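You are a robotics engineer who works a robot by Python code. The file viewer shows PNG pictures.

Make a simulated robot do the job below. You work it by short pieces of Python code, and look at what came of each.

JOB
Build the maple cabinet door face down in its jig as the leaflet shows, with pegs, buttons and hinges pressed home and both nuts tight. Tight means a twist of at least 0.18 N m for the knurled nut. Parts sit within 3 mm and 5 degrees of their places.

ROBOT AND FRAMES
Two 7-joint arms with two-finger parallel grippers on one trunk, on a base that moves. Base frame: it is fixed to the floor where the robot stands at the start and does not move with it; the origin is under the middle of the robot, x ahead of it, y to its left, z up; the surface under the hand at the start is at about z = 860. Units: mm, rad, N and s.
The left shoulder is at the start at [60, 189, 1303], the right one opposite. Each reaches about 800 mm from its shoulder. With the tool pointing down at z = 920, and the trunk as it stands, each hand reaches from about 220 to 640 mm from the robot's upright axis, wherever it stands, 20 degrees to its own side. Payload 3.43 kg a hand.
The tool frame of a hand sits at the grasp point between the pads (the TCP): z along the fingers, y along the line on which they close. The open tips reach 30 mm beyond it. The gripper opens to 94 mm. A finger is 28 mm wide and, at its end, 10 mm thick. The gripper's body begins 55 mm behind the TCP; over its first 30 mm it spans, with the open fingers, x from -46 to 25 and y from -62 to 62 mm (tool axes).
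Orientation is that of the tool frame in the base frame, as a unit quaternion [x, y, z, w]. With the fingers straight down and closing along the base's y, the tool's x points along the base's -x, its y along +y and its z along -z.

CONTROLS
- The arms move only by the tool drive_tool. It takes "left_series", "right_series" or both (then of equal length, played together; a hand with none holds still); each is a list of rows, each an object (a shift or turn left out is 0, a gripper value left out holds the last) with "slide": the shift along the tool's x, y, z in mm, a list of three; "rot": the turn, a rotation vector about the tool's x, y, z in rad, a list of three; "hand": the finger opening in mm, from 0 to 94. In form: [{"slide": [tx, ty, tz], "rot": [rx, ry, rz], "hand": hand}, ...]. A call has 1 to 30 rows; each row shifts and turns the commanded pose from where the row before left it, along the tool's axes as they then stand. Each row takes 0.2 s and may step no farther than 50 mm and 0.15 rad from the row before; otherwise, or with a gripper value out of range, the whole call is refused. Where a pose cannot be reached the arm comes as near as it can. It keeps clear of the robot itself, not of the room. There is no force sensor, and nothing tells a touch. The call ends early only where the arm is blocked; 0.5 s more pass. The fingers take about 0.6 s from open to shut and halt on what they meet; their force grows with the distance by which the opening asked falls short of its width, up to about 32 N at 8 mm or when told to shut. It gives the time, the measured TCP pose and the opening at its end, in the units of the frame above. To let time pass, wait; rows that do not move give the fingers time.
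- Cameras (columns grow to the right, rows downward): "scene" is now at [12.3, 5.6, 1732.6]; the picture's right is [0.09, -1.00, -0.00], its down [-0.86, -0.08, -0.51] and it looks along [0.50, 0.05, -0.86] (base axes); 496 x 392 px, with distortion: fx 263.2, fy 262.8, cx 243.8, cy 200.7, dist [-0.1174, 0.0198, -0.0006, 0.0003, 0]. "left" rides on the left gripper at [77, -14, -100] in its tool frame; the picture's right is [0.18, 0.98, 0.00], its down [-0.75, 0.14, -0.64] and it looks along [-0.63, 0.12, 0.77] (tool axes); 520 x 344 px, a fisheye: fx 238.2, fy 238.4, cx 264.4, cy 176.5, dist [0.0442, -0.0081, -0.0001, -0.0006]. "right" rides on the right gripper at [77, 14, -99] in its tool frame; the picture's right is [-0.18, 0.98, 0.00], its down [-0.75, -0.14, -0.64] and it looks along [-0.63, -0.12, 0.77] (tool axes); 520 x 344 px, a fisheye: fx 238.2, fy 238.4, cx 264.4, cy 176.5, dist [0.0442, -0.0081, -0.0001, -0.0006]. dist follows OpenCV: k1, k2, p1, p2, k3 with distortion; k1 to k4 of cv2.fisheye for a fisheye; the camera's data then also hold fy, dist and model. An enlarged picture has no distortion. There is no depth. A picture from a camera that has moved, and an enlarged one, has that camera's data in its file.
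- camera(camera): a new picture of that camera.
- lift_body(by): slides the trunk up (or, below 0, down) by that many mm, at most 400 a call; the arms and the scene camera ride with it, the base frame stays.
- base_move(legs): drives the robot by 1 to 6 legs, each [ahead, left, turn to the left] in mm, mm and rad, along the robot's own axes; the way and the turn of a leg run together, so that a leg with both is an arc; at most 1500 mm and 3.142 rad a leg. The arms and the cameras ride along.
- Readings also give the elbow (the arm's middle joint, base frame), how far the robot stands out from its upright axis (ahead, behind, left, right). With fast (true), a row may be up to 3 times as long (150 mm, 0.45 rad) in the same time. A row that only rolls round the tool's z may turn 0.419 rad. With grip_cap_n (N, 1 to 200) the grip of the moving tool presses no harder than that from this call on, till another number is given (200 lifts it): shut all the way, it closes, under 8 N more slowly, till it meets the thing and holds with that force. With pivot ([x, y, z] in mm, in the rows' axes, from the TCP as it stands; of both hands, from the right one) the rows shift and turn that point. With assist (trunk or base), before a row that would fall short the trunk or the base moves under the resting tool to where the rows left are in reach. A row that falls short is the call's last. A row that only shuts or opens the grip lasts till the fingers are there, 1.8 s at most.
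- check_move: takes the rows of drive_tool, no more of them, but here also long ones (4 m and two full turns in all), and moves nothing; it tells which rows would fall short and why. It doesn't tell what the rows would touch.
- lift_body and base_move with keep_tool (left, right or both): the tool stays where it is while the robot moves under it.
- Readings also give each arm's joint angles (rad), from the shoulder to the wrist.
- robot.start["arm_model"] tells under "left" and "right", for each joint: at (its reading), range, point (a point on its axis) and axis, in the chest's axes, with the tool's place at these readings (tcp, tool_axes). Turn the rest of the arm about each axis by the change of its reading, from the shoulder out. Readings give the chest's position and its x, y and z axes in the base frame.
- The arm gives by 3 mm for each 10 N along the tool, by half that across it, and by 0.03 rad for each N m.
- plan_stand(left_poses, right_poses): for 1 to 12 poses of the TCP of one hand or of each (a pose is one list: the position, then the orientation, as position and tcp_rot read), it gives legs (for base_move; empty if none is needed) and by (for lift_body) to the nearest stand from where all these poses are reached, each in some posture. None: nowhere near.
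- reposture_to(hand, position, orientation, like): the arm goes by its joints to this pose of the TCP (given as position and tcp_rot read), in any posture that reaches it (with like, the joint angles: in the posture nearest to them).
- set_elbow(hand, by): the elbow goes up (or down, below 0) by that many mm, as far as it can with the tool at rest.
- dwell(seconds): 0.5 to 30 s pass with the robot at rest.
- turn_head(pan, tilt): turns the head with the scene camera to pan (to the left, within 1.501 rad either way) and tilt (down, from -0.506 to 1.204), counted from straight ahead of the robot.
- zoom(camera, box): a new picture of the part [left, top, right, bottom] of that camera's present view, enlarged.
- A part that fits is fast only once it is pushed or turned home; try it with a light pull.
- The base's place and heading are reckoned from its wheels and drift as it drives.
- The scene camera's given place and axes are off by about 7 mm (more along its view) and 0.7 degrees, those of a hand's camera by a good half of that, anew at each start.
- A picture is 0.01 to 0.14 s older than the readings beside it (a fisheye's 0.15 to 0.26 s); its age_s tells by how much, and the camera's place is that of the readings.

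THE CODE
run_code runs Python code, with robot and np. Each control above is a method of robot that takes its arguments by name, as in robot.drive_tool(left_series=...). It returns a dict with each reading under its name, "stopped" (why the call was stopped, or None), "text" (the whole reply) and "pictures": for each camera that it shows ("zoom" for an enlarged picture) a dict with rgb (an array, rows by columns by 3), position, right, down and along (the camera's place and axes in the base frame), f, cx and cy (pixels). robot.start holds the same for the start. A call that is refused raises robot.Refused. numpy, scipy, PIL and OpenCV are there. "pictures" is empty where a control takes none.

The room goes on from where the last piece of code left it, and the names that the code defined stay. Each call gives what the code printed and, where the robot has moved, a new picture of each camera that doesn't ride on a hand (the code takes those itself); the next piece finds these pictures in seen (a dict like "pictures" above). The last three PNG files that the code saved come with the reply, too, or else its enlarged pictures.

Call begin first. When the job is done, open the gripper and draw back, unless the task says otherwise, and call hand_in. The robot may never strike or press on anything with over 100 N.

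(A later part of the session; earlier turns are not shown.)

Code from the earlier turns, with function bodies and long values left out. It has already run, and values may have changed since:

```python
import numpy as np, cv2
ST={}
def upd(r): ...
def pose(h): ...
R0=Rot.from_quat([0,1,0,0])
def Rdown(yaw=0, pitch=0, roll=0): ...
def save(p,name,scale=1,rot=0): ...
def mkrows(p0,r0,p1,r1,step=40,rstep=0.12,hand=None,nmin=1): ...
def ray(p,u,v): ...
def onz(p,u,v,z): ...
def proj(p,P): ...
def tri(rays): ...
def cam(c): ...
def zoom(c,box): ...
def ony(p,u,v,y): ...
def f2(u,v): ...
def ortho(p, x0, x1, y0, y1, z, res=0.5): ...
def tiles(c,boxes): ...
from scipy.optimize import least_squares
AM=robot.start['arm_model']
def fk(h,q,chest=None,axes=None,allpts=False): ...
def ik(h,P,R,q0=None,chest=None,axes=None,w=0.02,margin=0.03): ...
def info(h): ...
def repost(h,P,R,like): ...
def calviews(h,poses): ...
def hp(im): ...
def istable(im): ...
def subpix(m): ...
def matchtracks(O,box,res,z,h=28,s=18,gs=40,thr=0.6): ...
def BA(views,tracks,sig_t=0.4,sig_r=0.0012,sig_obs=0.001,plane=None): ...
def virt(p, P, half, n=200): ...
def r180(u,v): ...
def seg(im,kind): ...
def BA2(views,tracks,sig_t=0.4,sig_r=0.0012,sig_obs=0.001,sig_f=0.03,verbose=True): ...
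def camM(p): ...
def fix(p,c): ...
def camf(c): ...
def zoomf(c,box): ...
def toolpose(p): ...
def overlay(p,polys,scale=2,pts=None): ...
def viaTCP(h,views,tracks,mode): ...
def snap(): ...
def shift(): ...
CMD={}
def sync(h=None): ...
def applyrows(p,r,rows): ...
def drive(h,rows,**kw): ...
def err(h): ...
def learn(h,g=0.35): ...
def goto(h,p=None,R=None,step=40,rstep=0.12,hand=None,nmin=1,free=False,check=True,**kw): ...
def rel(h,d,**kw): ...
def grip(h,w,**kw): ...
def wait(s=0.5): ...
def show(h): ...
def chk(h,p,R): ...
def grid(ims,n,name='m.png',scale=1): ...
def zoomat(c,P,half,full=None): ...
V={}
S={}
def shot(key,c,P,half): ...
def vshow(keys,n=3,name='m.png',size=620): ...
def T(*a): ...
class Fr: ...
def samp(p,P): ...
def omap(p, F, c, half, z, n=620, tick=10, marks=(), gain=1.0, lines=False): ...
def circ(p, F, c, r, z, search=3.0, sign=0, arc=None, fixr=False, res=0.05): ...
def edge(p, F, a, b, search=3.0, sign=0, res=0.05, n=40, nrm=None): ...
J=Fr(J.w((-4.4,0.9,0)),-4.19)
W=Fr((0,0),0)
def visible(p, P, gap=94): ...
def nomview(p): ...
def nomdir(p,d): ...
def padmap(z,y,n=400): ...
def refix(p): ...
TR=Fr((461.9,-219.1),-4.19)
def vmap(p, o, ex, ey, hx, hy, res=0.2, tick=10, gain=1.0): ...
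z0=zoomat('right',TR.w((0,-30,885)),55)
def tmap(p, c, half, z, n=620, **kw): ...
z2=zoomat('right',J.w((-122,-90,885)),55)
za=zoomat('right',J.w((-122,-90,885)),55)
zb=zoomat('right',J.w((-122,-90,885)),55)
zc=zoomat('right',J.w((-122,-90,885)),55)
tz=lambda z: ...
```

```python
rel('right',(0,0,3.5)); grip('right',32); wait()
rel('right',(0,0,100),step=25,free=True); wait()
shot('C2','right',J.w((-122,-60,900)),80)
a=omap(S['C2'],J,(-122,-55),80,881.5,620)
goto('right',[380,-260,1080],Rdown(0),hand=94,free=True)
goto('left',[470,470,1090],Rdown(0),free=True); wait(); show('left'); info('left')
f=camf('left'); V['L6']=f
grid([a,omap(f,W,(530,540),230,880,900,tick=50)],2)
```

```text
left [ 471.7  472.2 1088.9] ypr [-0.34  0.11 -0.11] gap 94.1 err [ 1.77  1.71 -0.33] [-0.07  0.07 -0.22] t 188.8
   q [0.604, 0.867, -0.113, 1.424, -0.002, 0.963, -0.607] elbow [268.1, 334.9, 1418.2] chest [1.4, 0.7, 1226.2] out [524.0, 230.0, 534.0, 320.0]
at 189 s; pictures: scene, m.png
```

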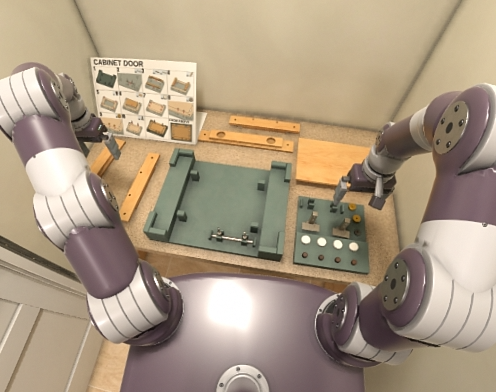

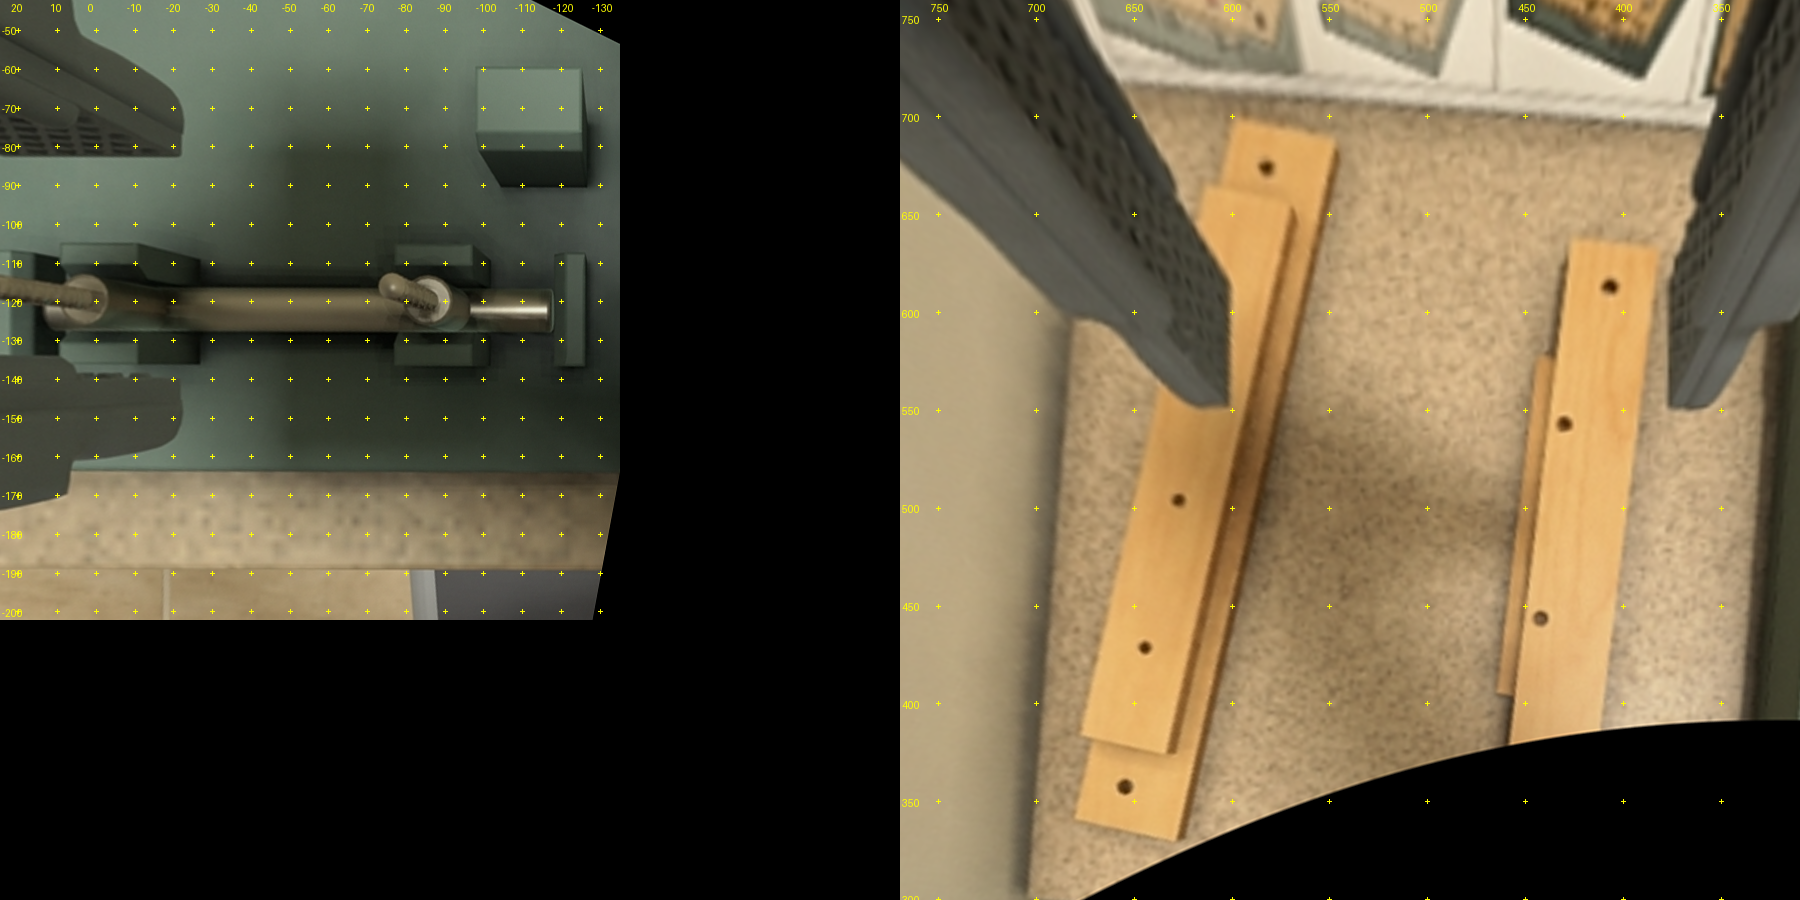

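```python
def qtab(h,P,R,base,cz,q3):
    chest=np.array([base[0]-3,base[1],cz]); rg=np.array(AM[h]['range'])
    def f(x):
        q=np.r_[x[0],x[1],q3,x[2:]]; p,r=fk(h,q,chest,np.eye(3)); return np.r_[(p-P)/10,(r*R.inv()).as_rotvec()*30]
    a=np.arctan2(P[1]-chest[1]-(189 if h=='left' else -189),P[0]-chest[0]-59)*(1 if h=='left' else -1)
    s=least_squares(f,[a,0.7,1.7,0,0.5,0]); return np.r_[s.x[0],s.x[1],q3,s.x[2:]],np.abs(s.fun).max()
for dz in (180,230,280,330):
    print('chest-TCP',dz)
    for q3 in (0.0,0.8):
        print('  q3',q3,' '.join('%d:(%.2f,%.2f)'%((r,)+tuple(qtab('left',np.array([56+r,189,900.]),Rdown(0),(0,0),900+dz,q3)[0][[3,5]])) for r in (200,250,300,350,400,450,500,550)))
def P7(P,R): return [float(x) for x in P]+R.as_quat().tolist()
print(robot.plan_stand(left_poses=[P7([520,621,891],Rdown(-13)),P7(J.w((-117,0,945)),Rdown(85.8))])['text'])
# the chest's front and underside
goto('left',[330,400,1060],Rdown(-125),free=True); wait(); f=camf('left'); save(f,'f.png',2,180); V['L7']=f
```

```text
chest-TCP 180
  q3 0.0 200:(2.70,0.11) 250:(2.52,0.23) 300:(2.32,0.35) 350:(2.12,0.47) 400:(1.90,0.59) 450:(1.65,0.72) 500:(1.37,0.88) 550:(0.99,1.08)
  q3 0.8 200:(2.24,0.33) 250:(2.04,0.41) 300:(1.83,0.51) 350:(1.61,0.61) 400:(1.36,0.73) 450:(1.08,0.87) 500:(0.72,1.05) 550:(0.05,1.38)
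chest-TCP 230
  q3 0.0 200:(2.70,-0.14) 250:(2.51,0.03) 300:(2.32,0.18) 350:(2.12,0.32) 400:(1.90,0.46) 450:(1.65,0.61) 500:(1.37,0.78) 550:(0.99,0.99)
  q3 0.8 200:(2.24,0.08) 250:(2.04,0.21) 300:(1.83,0.34) 350:(1.61,0.47) 400:(1.36,0.60) 450:(1.08,0.76) 500:(0.72,0.95) 550:(0.04,1.29)
chest-TCP 280
  q3 0.0 200:(2.66,-0.33) 250:(2.48,-0.13) 300:(2.29,0.04) 350:(2.09,0.20) 400:(1.87,0.36) 450:(1.62,0.52) 500:(1.33,0.70) 550:(0.95,0.92)
  q3 0.8 200:(2.19,-0.13) 250:(2.00,0.04) 300:(1.80,0.20) 350:(1.58,0.35) 400:(1.33,0.50) 450:(1.04,0.67) 500:(0.68,0.87) 550:(-0.16,1.30)
chest-TCP 330
  q3 0.0 200:(2.57,-0.47) 250:(2.41,-0.25) 300:(2.22,-0.07) 350:(2.03,0.11) 400:(1.81,0.27) 450:(1.56,0.45) 500:(1.27,0.64) 550:(0.85,0.88)
  q3 0.8 200:(2.10,-0.28) 250:(1.92,-0.09) 300:(1.73,0.08) 350:(1.51,0.25) 400:(1.26,0.42) 450:(0.97,0.60) 500:(0.59,0.82) 550:(-0.16,1.20)
legs: [[75.0, 150.0, 0.0]]
by: -100.0
at 194 s; pictures: scene, f.png
```

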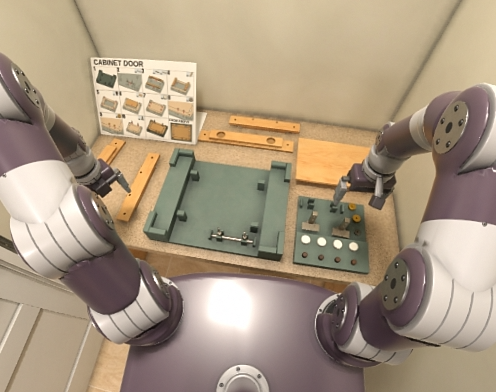

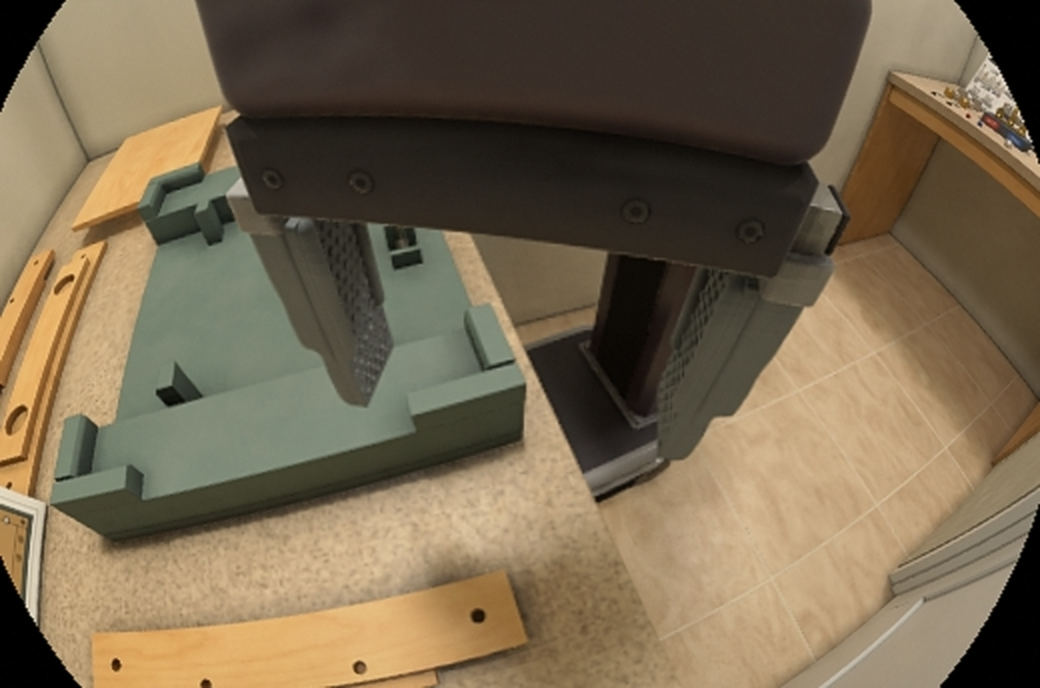

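```python
def lift(by):
    z0=ST['chest position'][2]; r=upd(robot.lift_body(by=float(by))); wait(0.7); sync(); print('chest',ST['chest position'],r['stopped'])
def base(*legs):
    r=upd(robot.base_move(legs=[[float(x) for x in l] for l in legs])); wait(0.7); sync(); print('base',ST['robot x, y, heading'],r['stopped'])
goto('left',[380,330,1130],Rdown(-13),free=True); goto('right',[380,-260,1130],Rdown(0),free=True)
lift(-70); base((40,150,0)); show('left'); info('left'); show('right')
goto('left',[440,560,1030],Rdown(-13),free=True); wait(); show('left'); info('left')
shot('SA','left',(420,630,880),110); shot('SB','left',(600,595,880),120)
SF=Fr((516,617),-13)
grid([omap(S['SA'],SF,(-95,0),110,880,900,tick=20),omap(S['SB'],SF,(95,0),110,880,900,tick=20)],2)
```

```text
chest [1.6, 0.5, 1159.0] None
base [36.1, 146.3, -0.0] None
left [ 420.   477.3 1059.7] ypr [-12.86   0.25   0.2 ] gap 94.1 err [0. 0. 0.] [0. 0. 0.] t 203.5
   q [0.408, 0.318, 0.07, 2.018, -0.007, 0.735, -0.63] elbow [229.9, 394.8, 1444.1] chest [39.4, 148.7, 1158.4] out [434.0, 251.0, 392.0, 322.0]
right [ 416.7 -110.2 1060.7] ypr [0. 0. 0.] gap 93.9 err [0. 0. 0.] [0. 0. 0.] t 203.5
left [ 440.5  560.3 1031.2] ypr [-12.86  -0.11   0.01] gap 94.1 err [0.43 0.09 0.71] [ 0.12 -0.05  0.09] t 205.0
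   q [0.581, 0.52, 0.065, 1.798, 0.005, 0.756, -0.81] elbow [263.4, 447.0, 1409.2] chest [39.5, 149.6, 1158.5] out [456.0, 251.0, 476.0, 322.0]
at 205 s; pictures: scene, m.png
```

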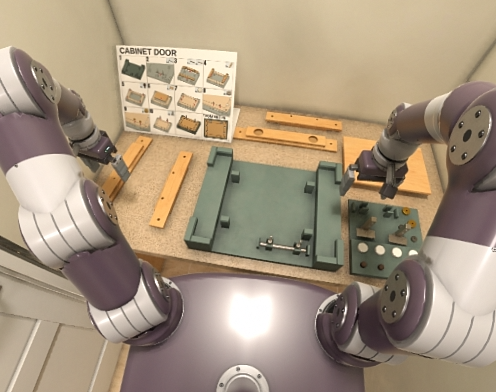

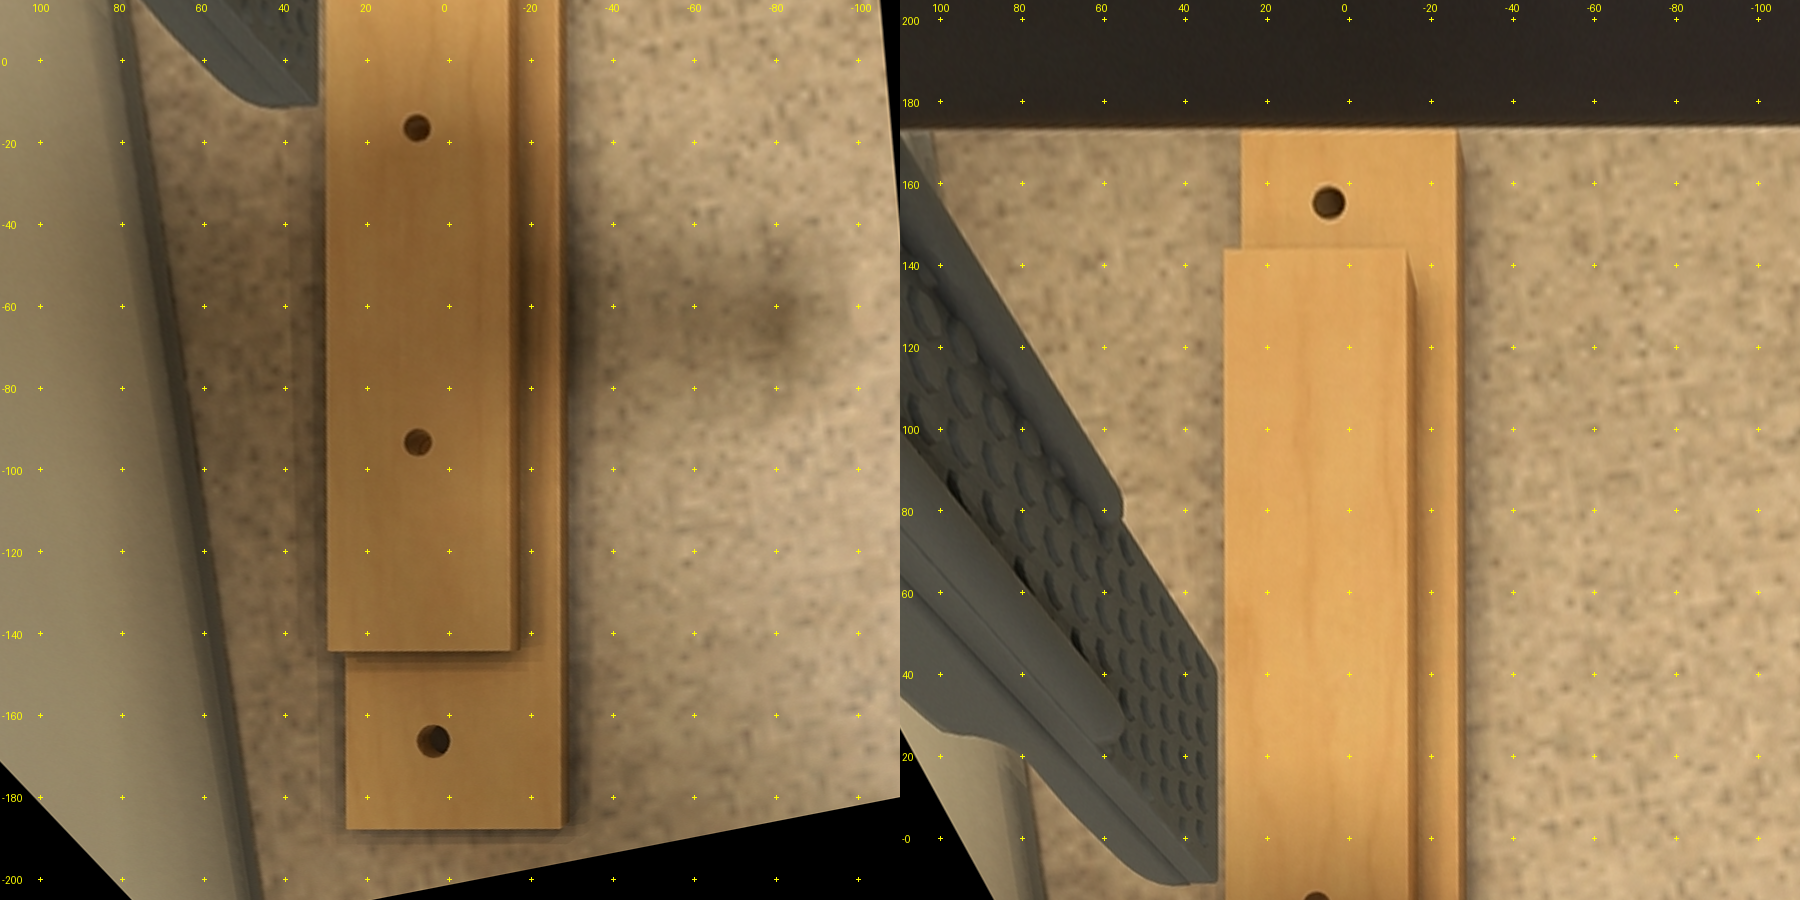

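```python
goto('left',[470,560,1010],Rdown(60),free=True); wait(); show('left'); info('left')
shot('SC','left',SF.w((-90,0,880)),110); shot('SD','left',SF.w((120,0,880)),90)
def tric(keys,F,cs,r,z,**kw):
    rs=[]
    for k,c in zip(keys,cs):
        p=S[k] if isinstance(k,str) else k
        o=circ(p,F,c,r,z,**kw)
        if o is None or o[4]<0.5: print('  miss',k if isinstance(k,str) else '',o); continue
        d=F.w((o[0],o[1],z))-p['position']; rs.append((p['position'],d/np.linalg.norm(d))); rr=o[2]
    if len(rs)<2: return None
    X,e=tri(rs); return F.l(X),round(rr,2),np.round(e,2)
grid([omap(S['SC'],SF,(-95,0),110,881.5,700,tick=20),omap(S['SD'],SF,(110,0),110,871,700,tick=20)],2)
print(tric(['SA','SC'],SF,[(-16.5,8)]*2,3.3,881,sign=1),tric(['SA','SC'],SF,[(-93,8)]*2,3.3,881,sign=1),tric(['SA','SC'],SF,[(-169,7.5)]*2,4.1,871,sign=1),tric(['SB','SD'],SF,[(166,8.5)]*2,4.1,871,sign=1,search=3.5),sep='\n')
```

```text
left [ 470.1  560.9 1009.9] ypr [59.75  0.06 -0.1 ] gap 94.1 err [ 0.07  0.58 -0.1 ] [-0.06 -0.04 -0.2 ] t 208.2
   q [0.543, 0.616, 0.082, 1.681, 0.005, 0.763, 0.496] elbow [288.4, 451.9, 1389.7] chest [39.5, 149.5, 1158.5] out [493.0, 251.0, 465.0, 322.0]
(array([-15.39,   8.64, 877.72]), np.float64(3.31), array([0.27, 0.27]))
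(array([-92.95,   8.29, 877.82]), np.float64(3.3), array([0.36, 0.36]))
(array([-167.44,    8.03,  867.63]), np.float64(4.17), array([0.43, 0.43]))
(array([170.57,   9.68, 866.99]), np.float64(4.15), array([0.13, 0.13]))
at 208 s; pictures: scene, m.png
```

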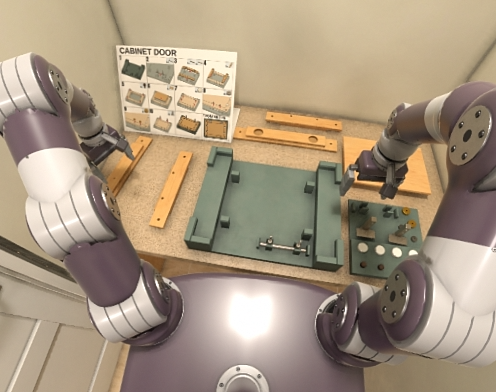

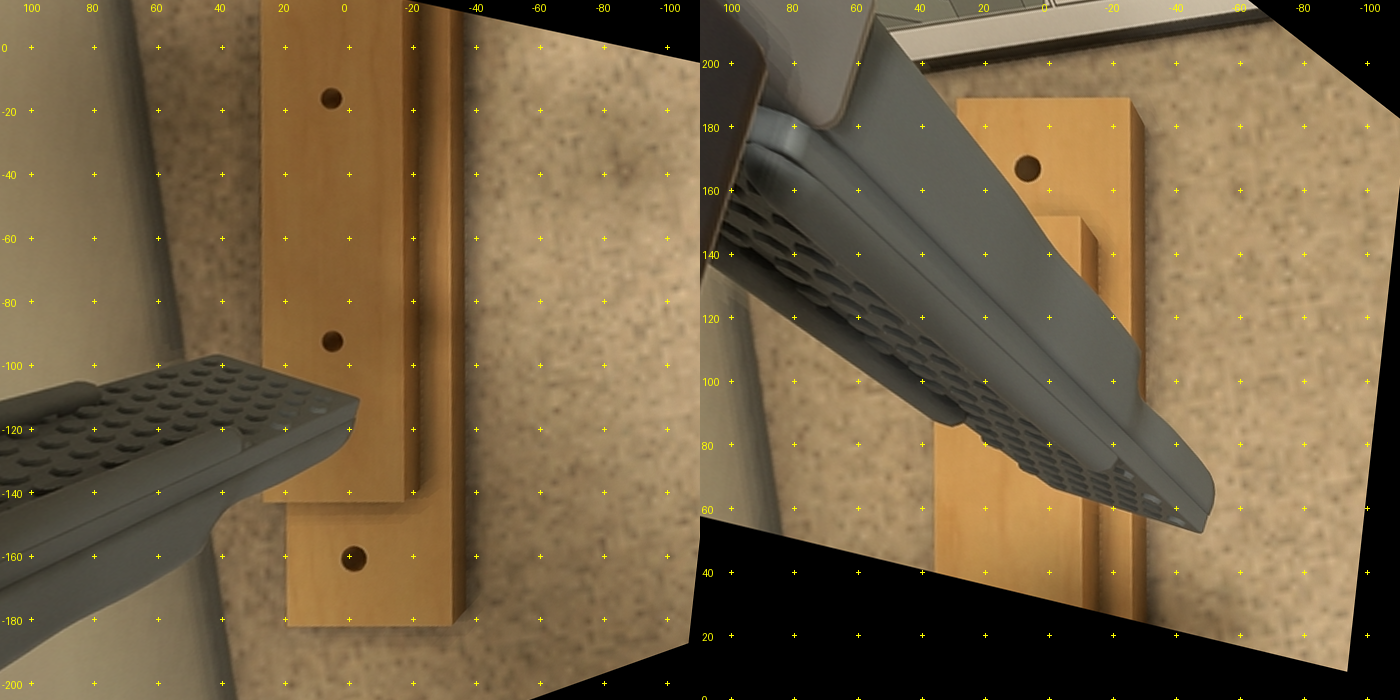

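```python
for k in ['SA','SC']:
    p=S[k]; print(k,circ(p,SF,(-16,8),3.3,880,sign=1),circ(p,SF,(-93,8),3.3,880,sign=1),circ(p,SF,(-166,7),4.1,870,sign=1,search=3.5))
    print('  outer',edge(p,SF,(-140 if k=='SA' else -90,29,880),(0,29,880),4))
    print('  inner top',edge(p,SF,(-140,-15,880),(0,-15,880),2.5,sign=1))
    print('  lip',edge(p,SF,(-180,-25,870),(0,-25,870),2.5,sign=1))
    print('  shoulder',edge(p,SF,(-143.5,-10,880),(-143.5,20,880),2))
    print('  end',edge(p,SF,(-189,-20,870),(-189,20,870),3))
for k in ['SB','SD']:
    p=S[k]; print(k,circ(p,SF,(167,8),4.1,870,sign=1,search=3.5))
print('  shoulder',edge(S['SB'],SF,(144,-10,880),(144,20,880),2),'end',edge(S['SD'],SF,(190,-20,870),(190,20,870),3))
print('  outer',edge(S['SB'],SF,(0,30,880),(140,30,880),2))
for k in ['SA']:
    for x,y in [(0,76.5),(-100,60.5),(-200,46)]:
        o=S[k]['position']; d=SF.w((x,y,880))-o; P=o+d*(860-o[2])/d[2]; print('wall foot',P,SF.l(P))
```

```text
SA [-16.33   8.02   3.28   0.04   1.  ] [-93.17   7.8    3.35   0.05   1.  ] [-167.02    7.57    4.18    0.05    1.  ]
  outer (array([-140.  ,   29.96,  880.  ]), array([  0.  ,  30.43, 880.  ]), 0.02, 0.93)
  inner top (array([-140.  ,  -14.76,  880.  ]), array([  0.  , -14.36, 880.  ]), 0.02, 1.0)
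  lip (array([-180.  ,  -24.84,  870.  ]), array([  0.  , -24.37, 870.  ]), 0.02, 1.0)
  shoulder (array([-144.13,  -10.  ,  880.  ]), array([-144.24,   20.  ,  880.  ]), 0.02, 1.0)
  end (array([-189.3,  -20. ,  870. ]), array([-189.42,   20.  ,  870.  ]), 0.01, 1.0)
SC [-15.82   6.82   3.33   0.04   1.  ] [-92.66   6.47   3.32   0.01   1.  ] [-166.43    6.1     4.19    0.04    1.  ]
  outer (array([-90.  ,  28.76, 880.  ]), array([  0.  ,  29.17, 880.  ]), 0.04, 1.0)
  inner top (array([-140.  ,  -16.21,  880.  ]), array([  0. , -15.6, 880. ]), 0.03, 1.0)
  lip (array([-180.  ,  -26.27,  870.  ]), array([  0. , -25.6, 870. ]), 0.02, 1.0)
  shoulder (array([-143.5,  -10. ,  880. ]), array([-143.5,   20. ,  880. ]), 0.05, 1.0)
  end (array([-188.67,  -20.  ,  870.  ]), array([-188.74,   20.  ,  870.  ]), 0.02, 1.0)
SB [167.18   8.71   4.14   0.05   1.  ]
SD [167.81   7.61   4.17   0.01   1.  ]
  shoulder (array([144.29, -10.  , 880.  ]), array([144.06,  20.  , 880.  ]), 0.07, 1.0) end (array([190.3, -20. , 870. ]), array([190.09,  20.  , 870.  ]), 0.01, 1.0)
  outer (array([  0.  ,  30.41, 880.  ]), array([140.  ,  30.86, 880.  ]), 0.02, 1.0)
wall foot [547.21 701.39 860.  ] [ 11.43  89.25 860.  ]
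wall foot [438.24 708.84 860.  ] [-96.43  71.99 860.  ]
wall foot [329.63 717.86 860.  ] [-204.29   56.35  860.  ]
at 208 s; pictures: none, as the robot has not moved
```

```python
SF=Fr(SF.w((0.35,2.4,0)),-13+0.19)
goto('left',[480,570,1010],Rdown(SF.yaw),hand=72,free=True)
goto('left',SF.w((0,-8,960)),free=True,step=25); goto('left',SF.w((0,0,925)),free=True,step=15); wait(); show('left'); info('left')
z=zoomat('left',SF.w((-45,0,880)),70); t=toolpose(z)[0]; print(SF.l(t))
print(circ(z,SF,(-16.7,5.0),3.3,880,sign=1),circ(z,SF,(-93.5,5.0),3.3,880,sign=1))
grid([tmap(z,(-45,0),65,880),cv2.resize(np.rot90(camf('left')['rgb'],2),None,fx=1.8,fy=1.8)],2)
```

```text
left [517.2 618.6 924.4] ypr [-12.63   0.     0.  ] gap 71.8 err [ 0.24 -0.46 -0.35] [-0.01  0.    0.08] t 213.6
   q [0.592, 0.974, 0.075, 1.304, 0.0, 0.785, -0.813] elbow [335.2, 496.8, 1296.1] chest [39.8, 149.7, 1158.5] out [533.0, 251.0, 523.0, 321.0]
[  0.49  -0.86 923.67]
[-17.01   5.44   3.29   0.05   1.  ] [-93.     3.97   1.83   0.15   0.68]
at 214 s; pictures: scene, m.png
```

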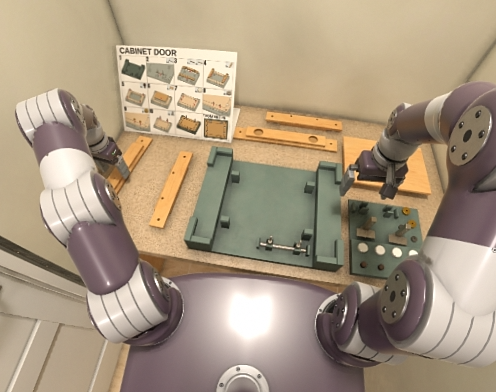

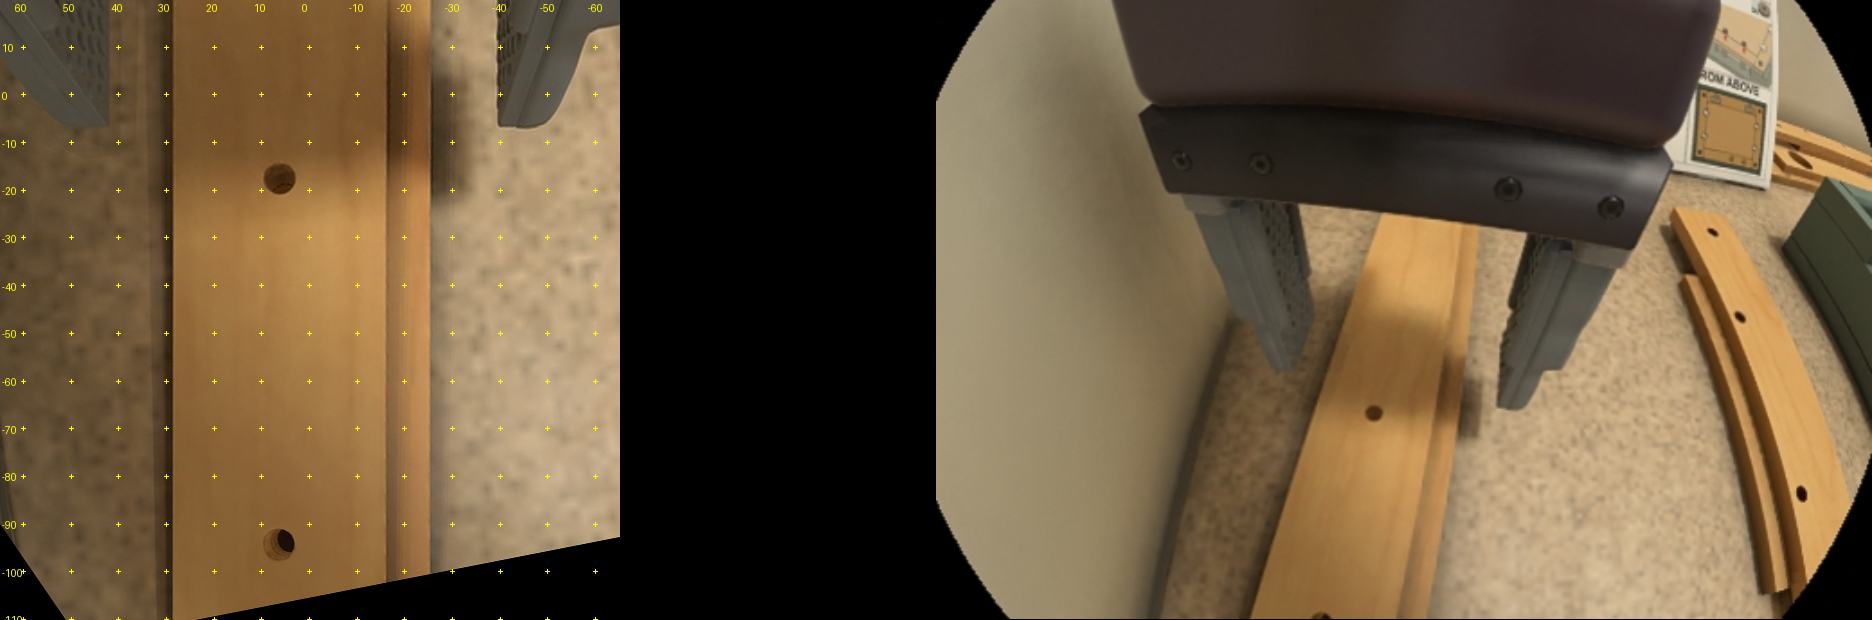

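```python
goto('left',SF.w((0,0.8,891.8)),step=12); wait(); show('left')
grip('left',0); wait(); show('left')
zg=zoomat('left',SF.w((-45,0,880)),70)
rel('left',(0,0,12),step=6); wait(); show('left')
rel('left',(-25,-25,40),step=15); wait(); show('left')
zh=zoomat('left',pose('left')[0]+SF.v((-45,0,-12)),70)
print(tz(zg),tz(zh))
grid([tmap(zg,(-45,0),65,880),tmap(zh,(-45,0),65,tz(zh)-tz(zg)+880)],2)
```

```text
left [517.4 621.3 891.2] ypr [-12.63   0.     0.  ] gap 71.8 err [ 0.34  1.26 -0.6 ] [-0.01  0.    0.08] t 215.2
left [517.3 621.4 891.1] ypr [-12.52   0.1   -0.13] gap 54.7 err [ 0.24  1.36 -0.7 ] [-0.11  0.13  0.2 ] t 216.6
left [518.7 621.  904.4] ypr [-12.63   0.1   -0.13] gap 54.7 err [1.64 0.96 0.6 ] [-0.11  0.13  0.08] t 218.0
left [490.9 594.3 943.3] ypr [-12.63   0.1   -0.13] gap 54.7 err [-1.16 -0.74 -0.5 ] [-0.11  0.13  0.08] t 219.7
892.8170828857424 943.1530083950097
at 220 s; pictures: scene, m.png
```

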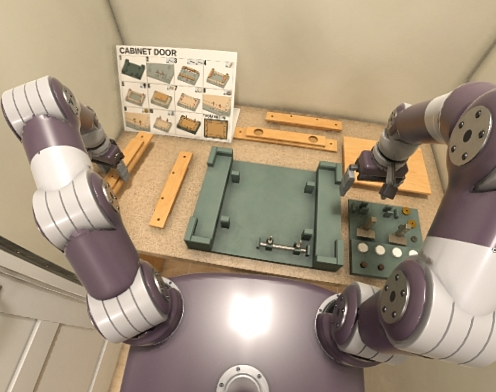

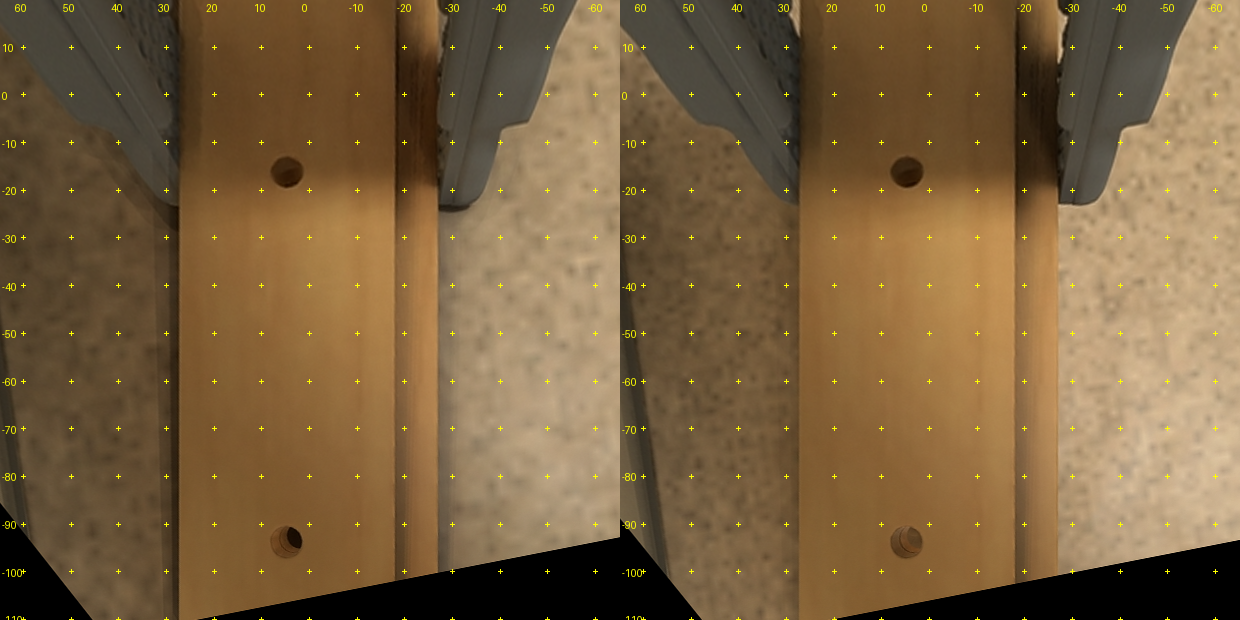

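```python
goto('right',[340,-230,1070],Rdown(0),free=True)
goto('left',[470,520,1020],step=25,free=True)
goto('left',[440,320,1020],step=30,free=True)
goto('left',None,Rdown(85.8),rstep=0.08,free=True)
goto('left',J.w((-55,0,1000)),step=25,free=True); wait(); show('left'); info('left')
shot('D1','left',J.w((-122,-60,920)),90)
zh2=zoomat('left',pose('left')[0]+J.v((0,-45,-12)),70)
grid([omap(S['D1'],J,(-122,-60),80,914.5,700),tmap(zh2,(-45,0),65,tz(zh2)-11.5,700)],2)
```

```text
left [ 387.4  115.6 1000.2] ypr [85.38 -0.08  0.08] gap 54.7 err [ 0.19 -0.39  0.13] [ 0.04  0.03 -0.21] t 232.6
   q [-0.654, 0.372, 0.279, 1.892, -0.002, 0.6, 2.145] elbow [243.2, 227.8, 1408.8] chest [40.2, 147.7, 1156.6] out [404.0, 251.0, 280.0, 442.0]
at 233 s; pictures: scene, m.png
```

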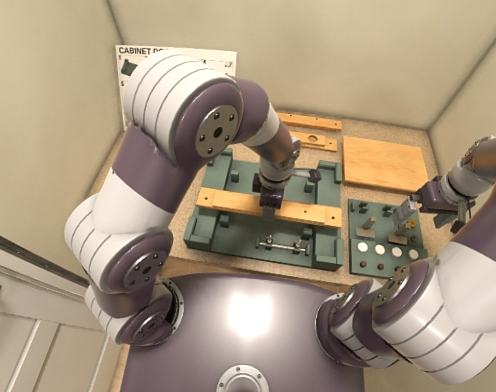

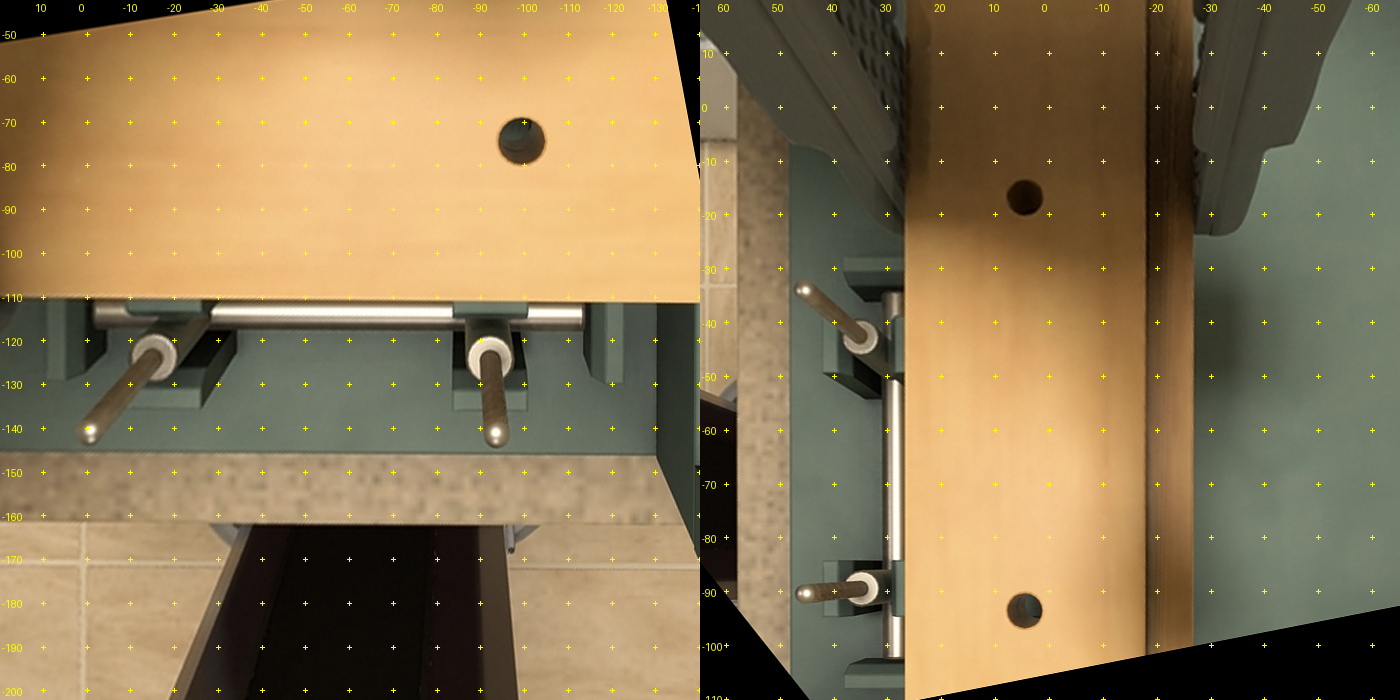

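```python
p=S['D1']; t,R=toolpose(p); print('tcp at picture',J.l(t),(R*R0.inv()).as_euler('ZYX',degrees=True))
s1=circ(p,J,(-123.7,-15.3),5,914.5,1.5,sign=-1); s2=circ(p,J,(-123.9,-92.2),5,914.5,1.5,sign=-1); print(s1,s2)
e=edge(p,J,(-165,-120,876),(-165,10,876),3); print(e)
es=edge(p,J,(-82.5,-130,t[2]-11.5),(-82.5,-20,t[2]-11.5),3); print(es)
goto('left',J.w((-119.3,1.7,1000)),Rdown(86.0),step=15)
goto('left',J.w((-119.3,1.7,986)),step=7); wait(); show('left'); info('left')
zl=zoomat('left',pose('left')[0]+J.v((0,-70,-12)),45)
print(chk('right',J.w((-150,-250,1020)),Rdown(40)))
grid([tmap(zl,(-75,0),40,tz(zl)-11.5,700),tmap(zl,(-75,0),40,947,700)],2)
```

```text
tcp at picture [ -55.99   -0.24 1000.67] [85.31 -0.07  0.19]
[-123.73  -15.32    5.14    0.07    0.83] [-124.1   -91.99    5.03    0.05    0.86]
(array([-167.22, -120.  ,  876.  ]), array([-166.52,   10.  ,  876.  ]), 0.02, 1.0)
(array([ -84.05, -130.  ,  989.17]), array([-83.13, -20.  , 989.17]), 0.02, 0.65)
left [321.9 123.9 986.3] ypr [85.87 -0.16  0.17] gap 54.7 err [-1.2   1.47  0.3 ] [ 0.17  0.16 -0.13] t 235.8
   q [-0.768, 0.255, 0.36, 2.073, -0.002, 0.456, 2.267] elbow [213.6, 225.2, 1419.6] chest [40.0, 147.8, 1156.6] out [356.0, 251.0, 280.0, 442.0]
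every row is in reach
at 236 s; pictures: scene, m.png
```

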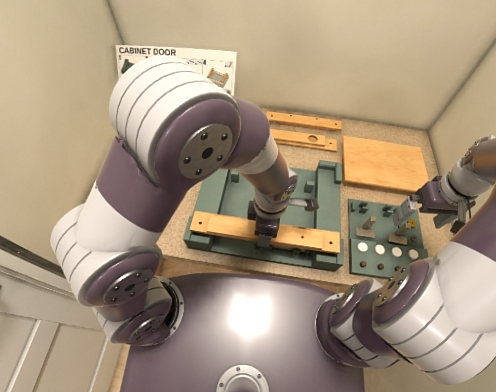

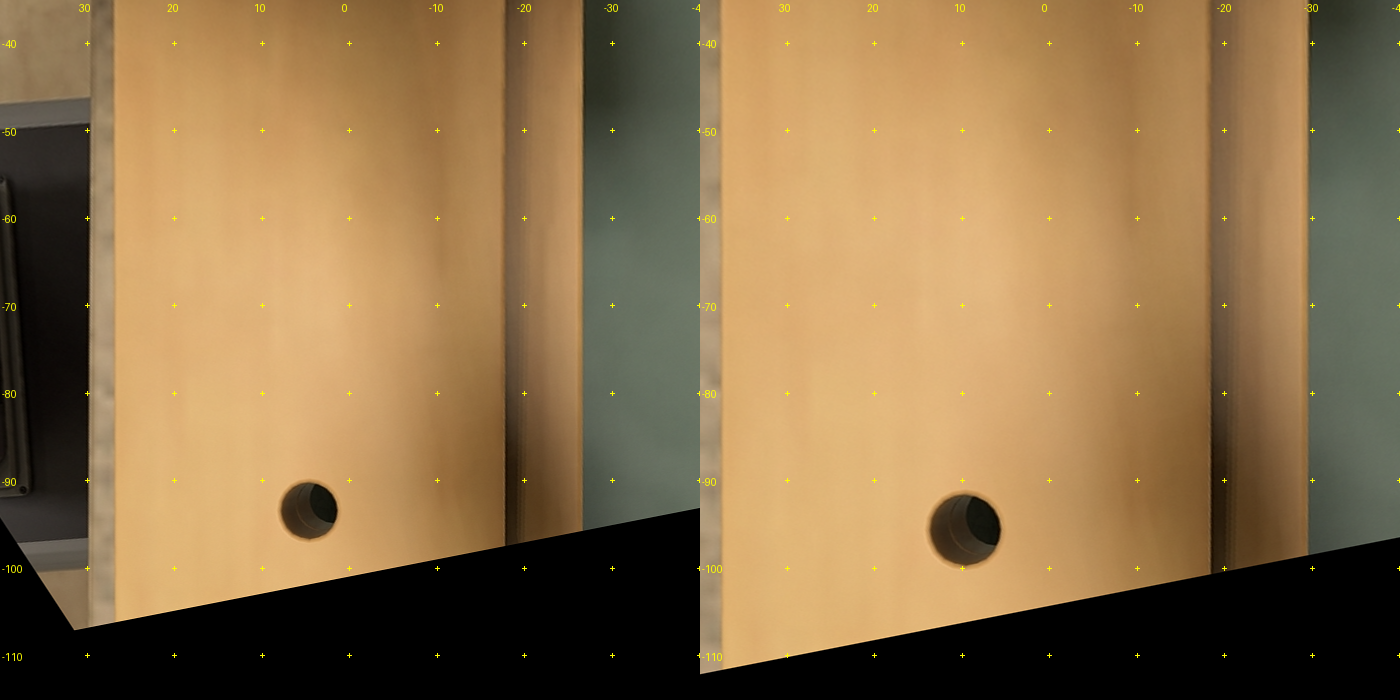

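```python
zl2=zoomat('left',J.w((-150,-70,900)),90); t2,R2=toolpose(zl2)
print('now tcp',J.l(t2),(R2*R0.inv()).as_euler('ZYX',degrees=True))
for p in (S['D1'],zl2):
    print(edge(p,J,(-193,-130,860),(-193,-10,860),3.0,sign=1),edge(p,J,(-193,-130,860),(-193,-10,860),3.0,sign=-1))
grid([omap(S['D1'],J,(-150,-70),70,860,700),omap(zl2,J,(-150,-70),70,860,700)],2)
```

```text
now tcp [-121.48   -0.1   987.76] [85.91 -0.19  0.24]
(array([-194.9, -130. ,  860. ]), array([-195.08,  -10.  ,  860.  ]), 0.63, 0.35) (array([-195.68, -130.  ,  860.  ]), array([-195.81,  -10.  ,  860.  ]), 0.1, 0.88)
(array([-195.99, -130.  ,  860.  ]), array([-195.27,  -10.  ,  860.  ]), 0.04, 0.72) (array([-190.22, -130.  ,  860.  ]), array([-190.56,  -10.  ,  860.  ]), 0.03, 1.0)
at 236 s; pictures: m.png
```

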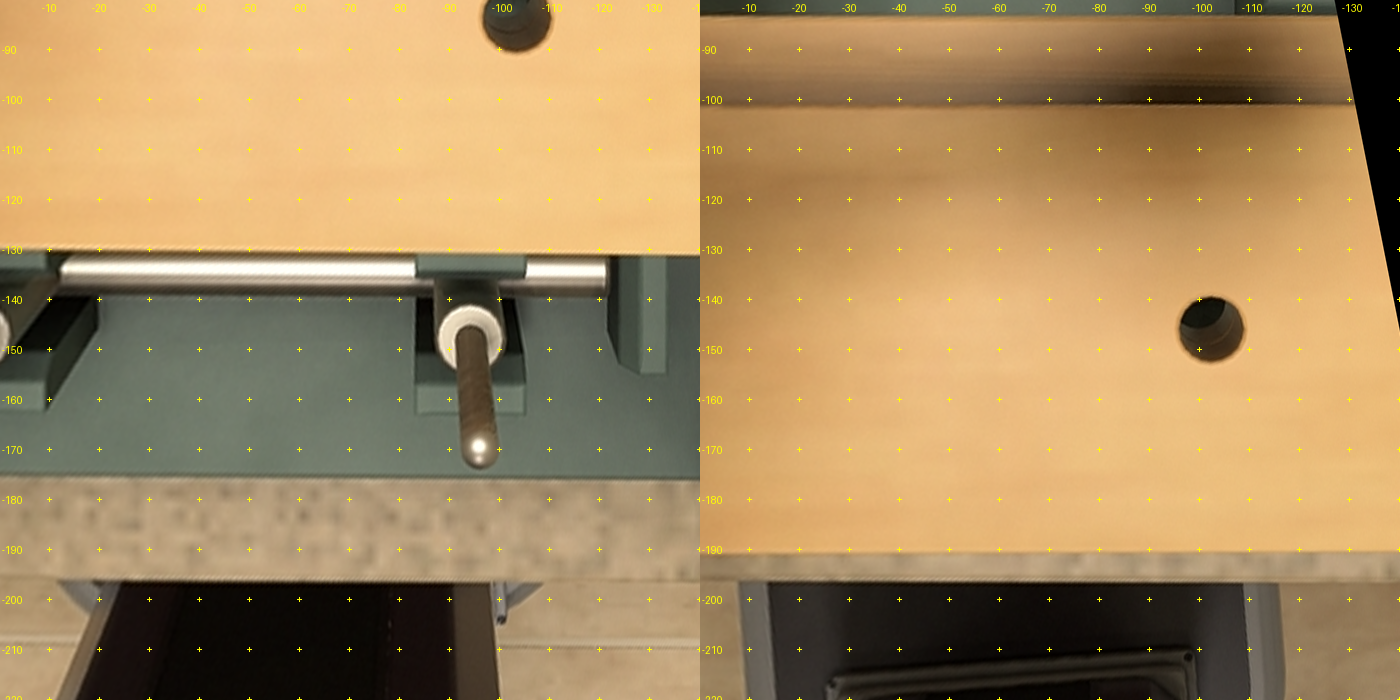

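```python
zp=zoomat('left',J.w((-70,-112,921)),35)
print(circ(S['C2'],J,(-122,-92),5,914.5,2.5,sign=-1))
grid([omap(S['C2'],J,(-95,-105),35,921.5,620,tick=5),omap(zp,J,(-95,-105),35,921.5,620,tick=5)],2)
```

```text
[-121.96  -92.2     4.84    0.04    0.89]
at 236 s; pictures: m.png
```

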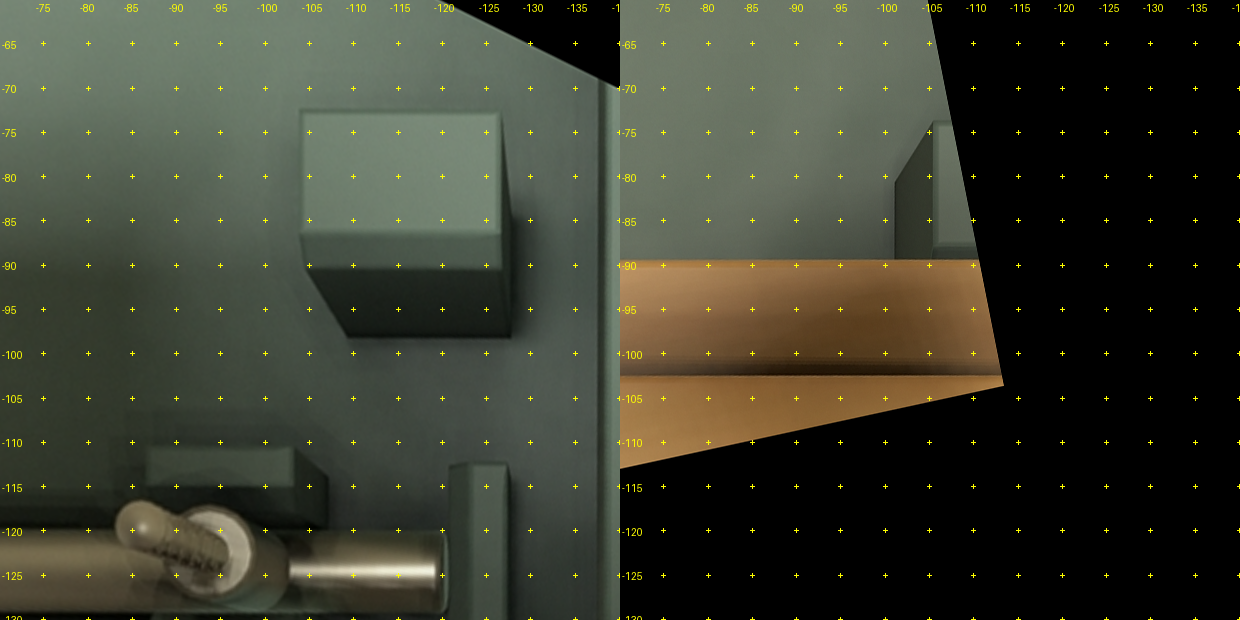

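```python
def post_now():
    zp=zoomat('left',J.w((-90,-100,921)),40); return zp
rel('left',J.v((2.2,0,-3))); wait(); show('left')
zl=zoomat('left',pose('left')[0]+J.v((-4,-90,-12)),22); zp=post_now(); t,R=toolpose(zp); print(J.l(t),(R*R0.inv()).as_euler('ZYX',degrees=True))
grid([tmap(zl,(-92,4),12,947,620,tick=2,gain=2),omap(zp,J,(-85,-100),20,921.5,620,tick=5)],2)
```

```text
left [324.7 121.1 983.8] ypr [85.87 -0.16  0.17] gap 54.7 err [-0.59 -1.17  0.8 ] [ 0.17  0.16 -0.13] t 236.9
[-119.71    0.65  984.68] [85.81 -0.14  0.25]
at 237 s; pictures: scene, m.png
```

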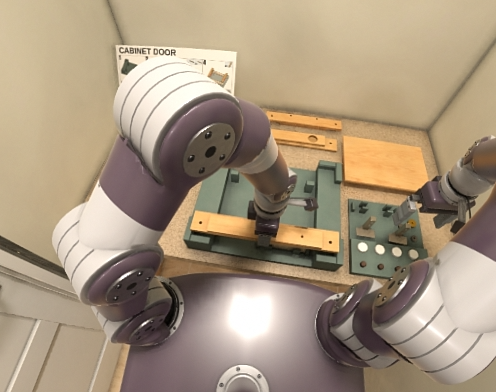

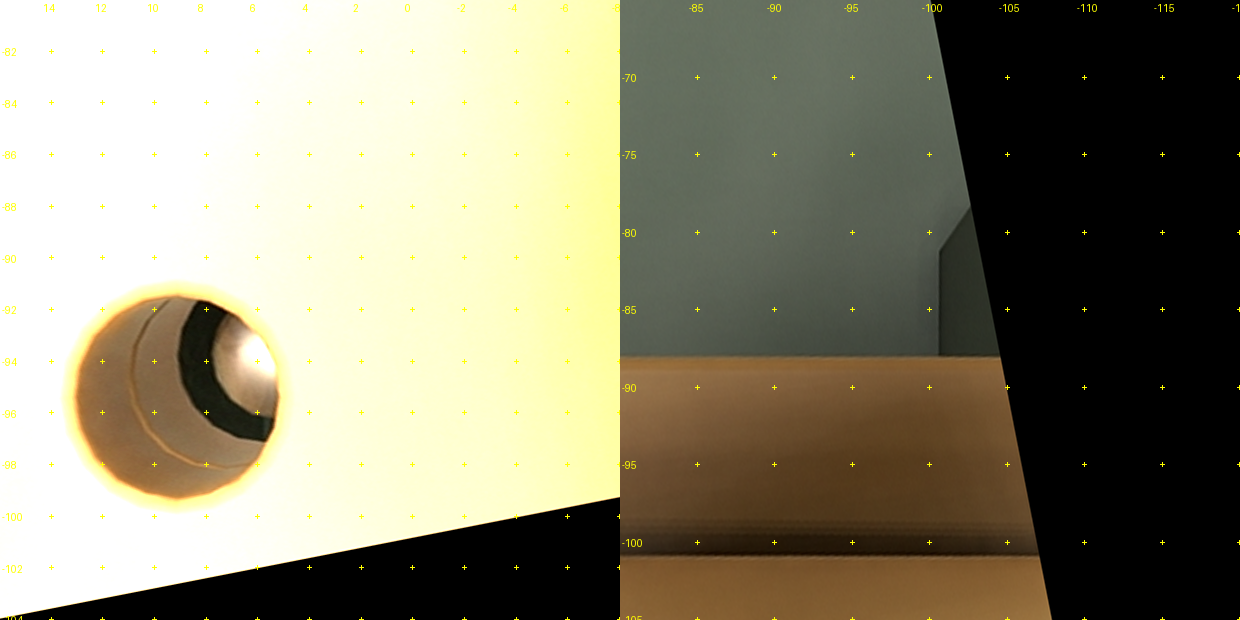

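```python
def descend(h,zgoal,step=5,lim=2.5,verbose=True):
    e0=err(h)[0][2]
    while CMD[h][0][2]>zgoal+1e-6:
        rel(h,(0,0,-min(step,CMD[h][0][2]-zgoal)),nmin=2); wait(0.5); e,a=err(h)
        if verbose: print('  z',pose(h)[0][2],'err',e,a)
        if e[2]>lim: return False
    return True
print(descend('left',948))
zs=zoomat('left',pose('left')[0]+J.v((0,-50,-12)),70)
sz=zoomf('scene',[180,195,350,275])
grid([tmap(zs,(-45,0),65,tz(zs)-11.5,620),cv2.resize(sz['rgb'],None,fx=1.8,fy=1.8)],2)
```

```text
z 977.1 err [-1.29  0.53 -0.9 ] [ 0.17  0.16 -0.13]
  z 973.4 err [0.51 0.23 0.4 ] [ 0.17  0.16 -0.13]
  z 967.0 err [-0.99 -0.37 -1.  ] [ 0.17  0.16 -0.13]
  z 963.1 err [-1.09 -0.97  0.1 ] [ 0.17  0.16 -0.13]
  z 958.4 err [-0.29 -0.07  0.4 ] [ 0.25  0.07 -0.13]
  z 954.8 err [ 0.51 -0.27  1.8 ] [ 0.25  0.23 -0.13]
  z 946.7 err [-0.09 -0.47 -1.3 ] [ 0.25  0.23 -0.46]
True
at 246 s; pictures: scene, m.png
```

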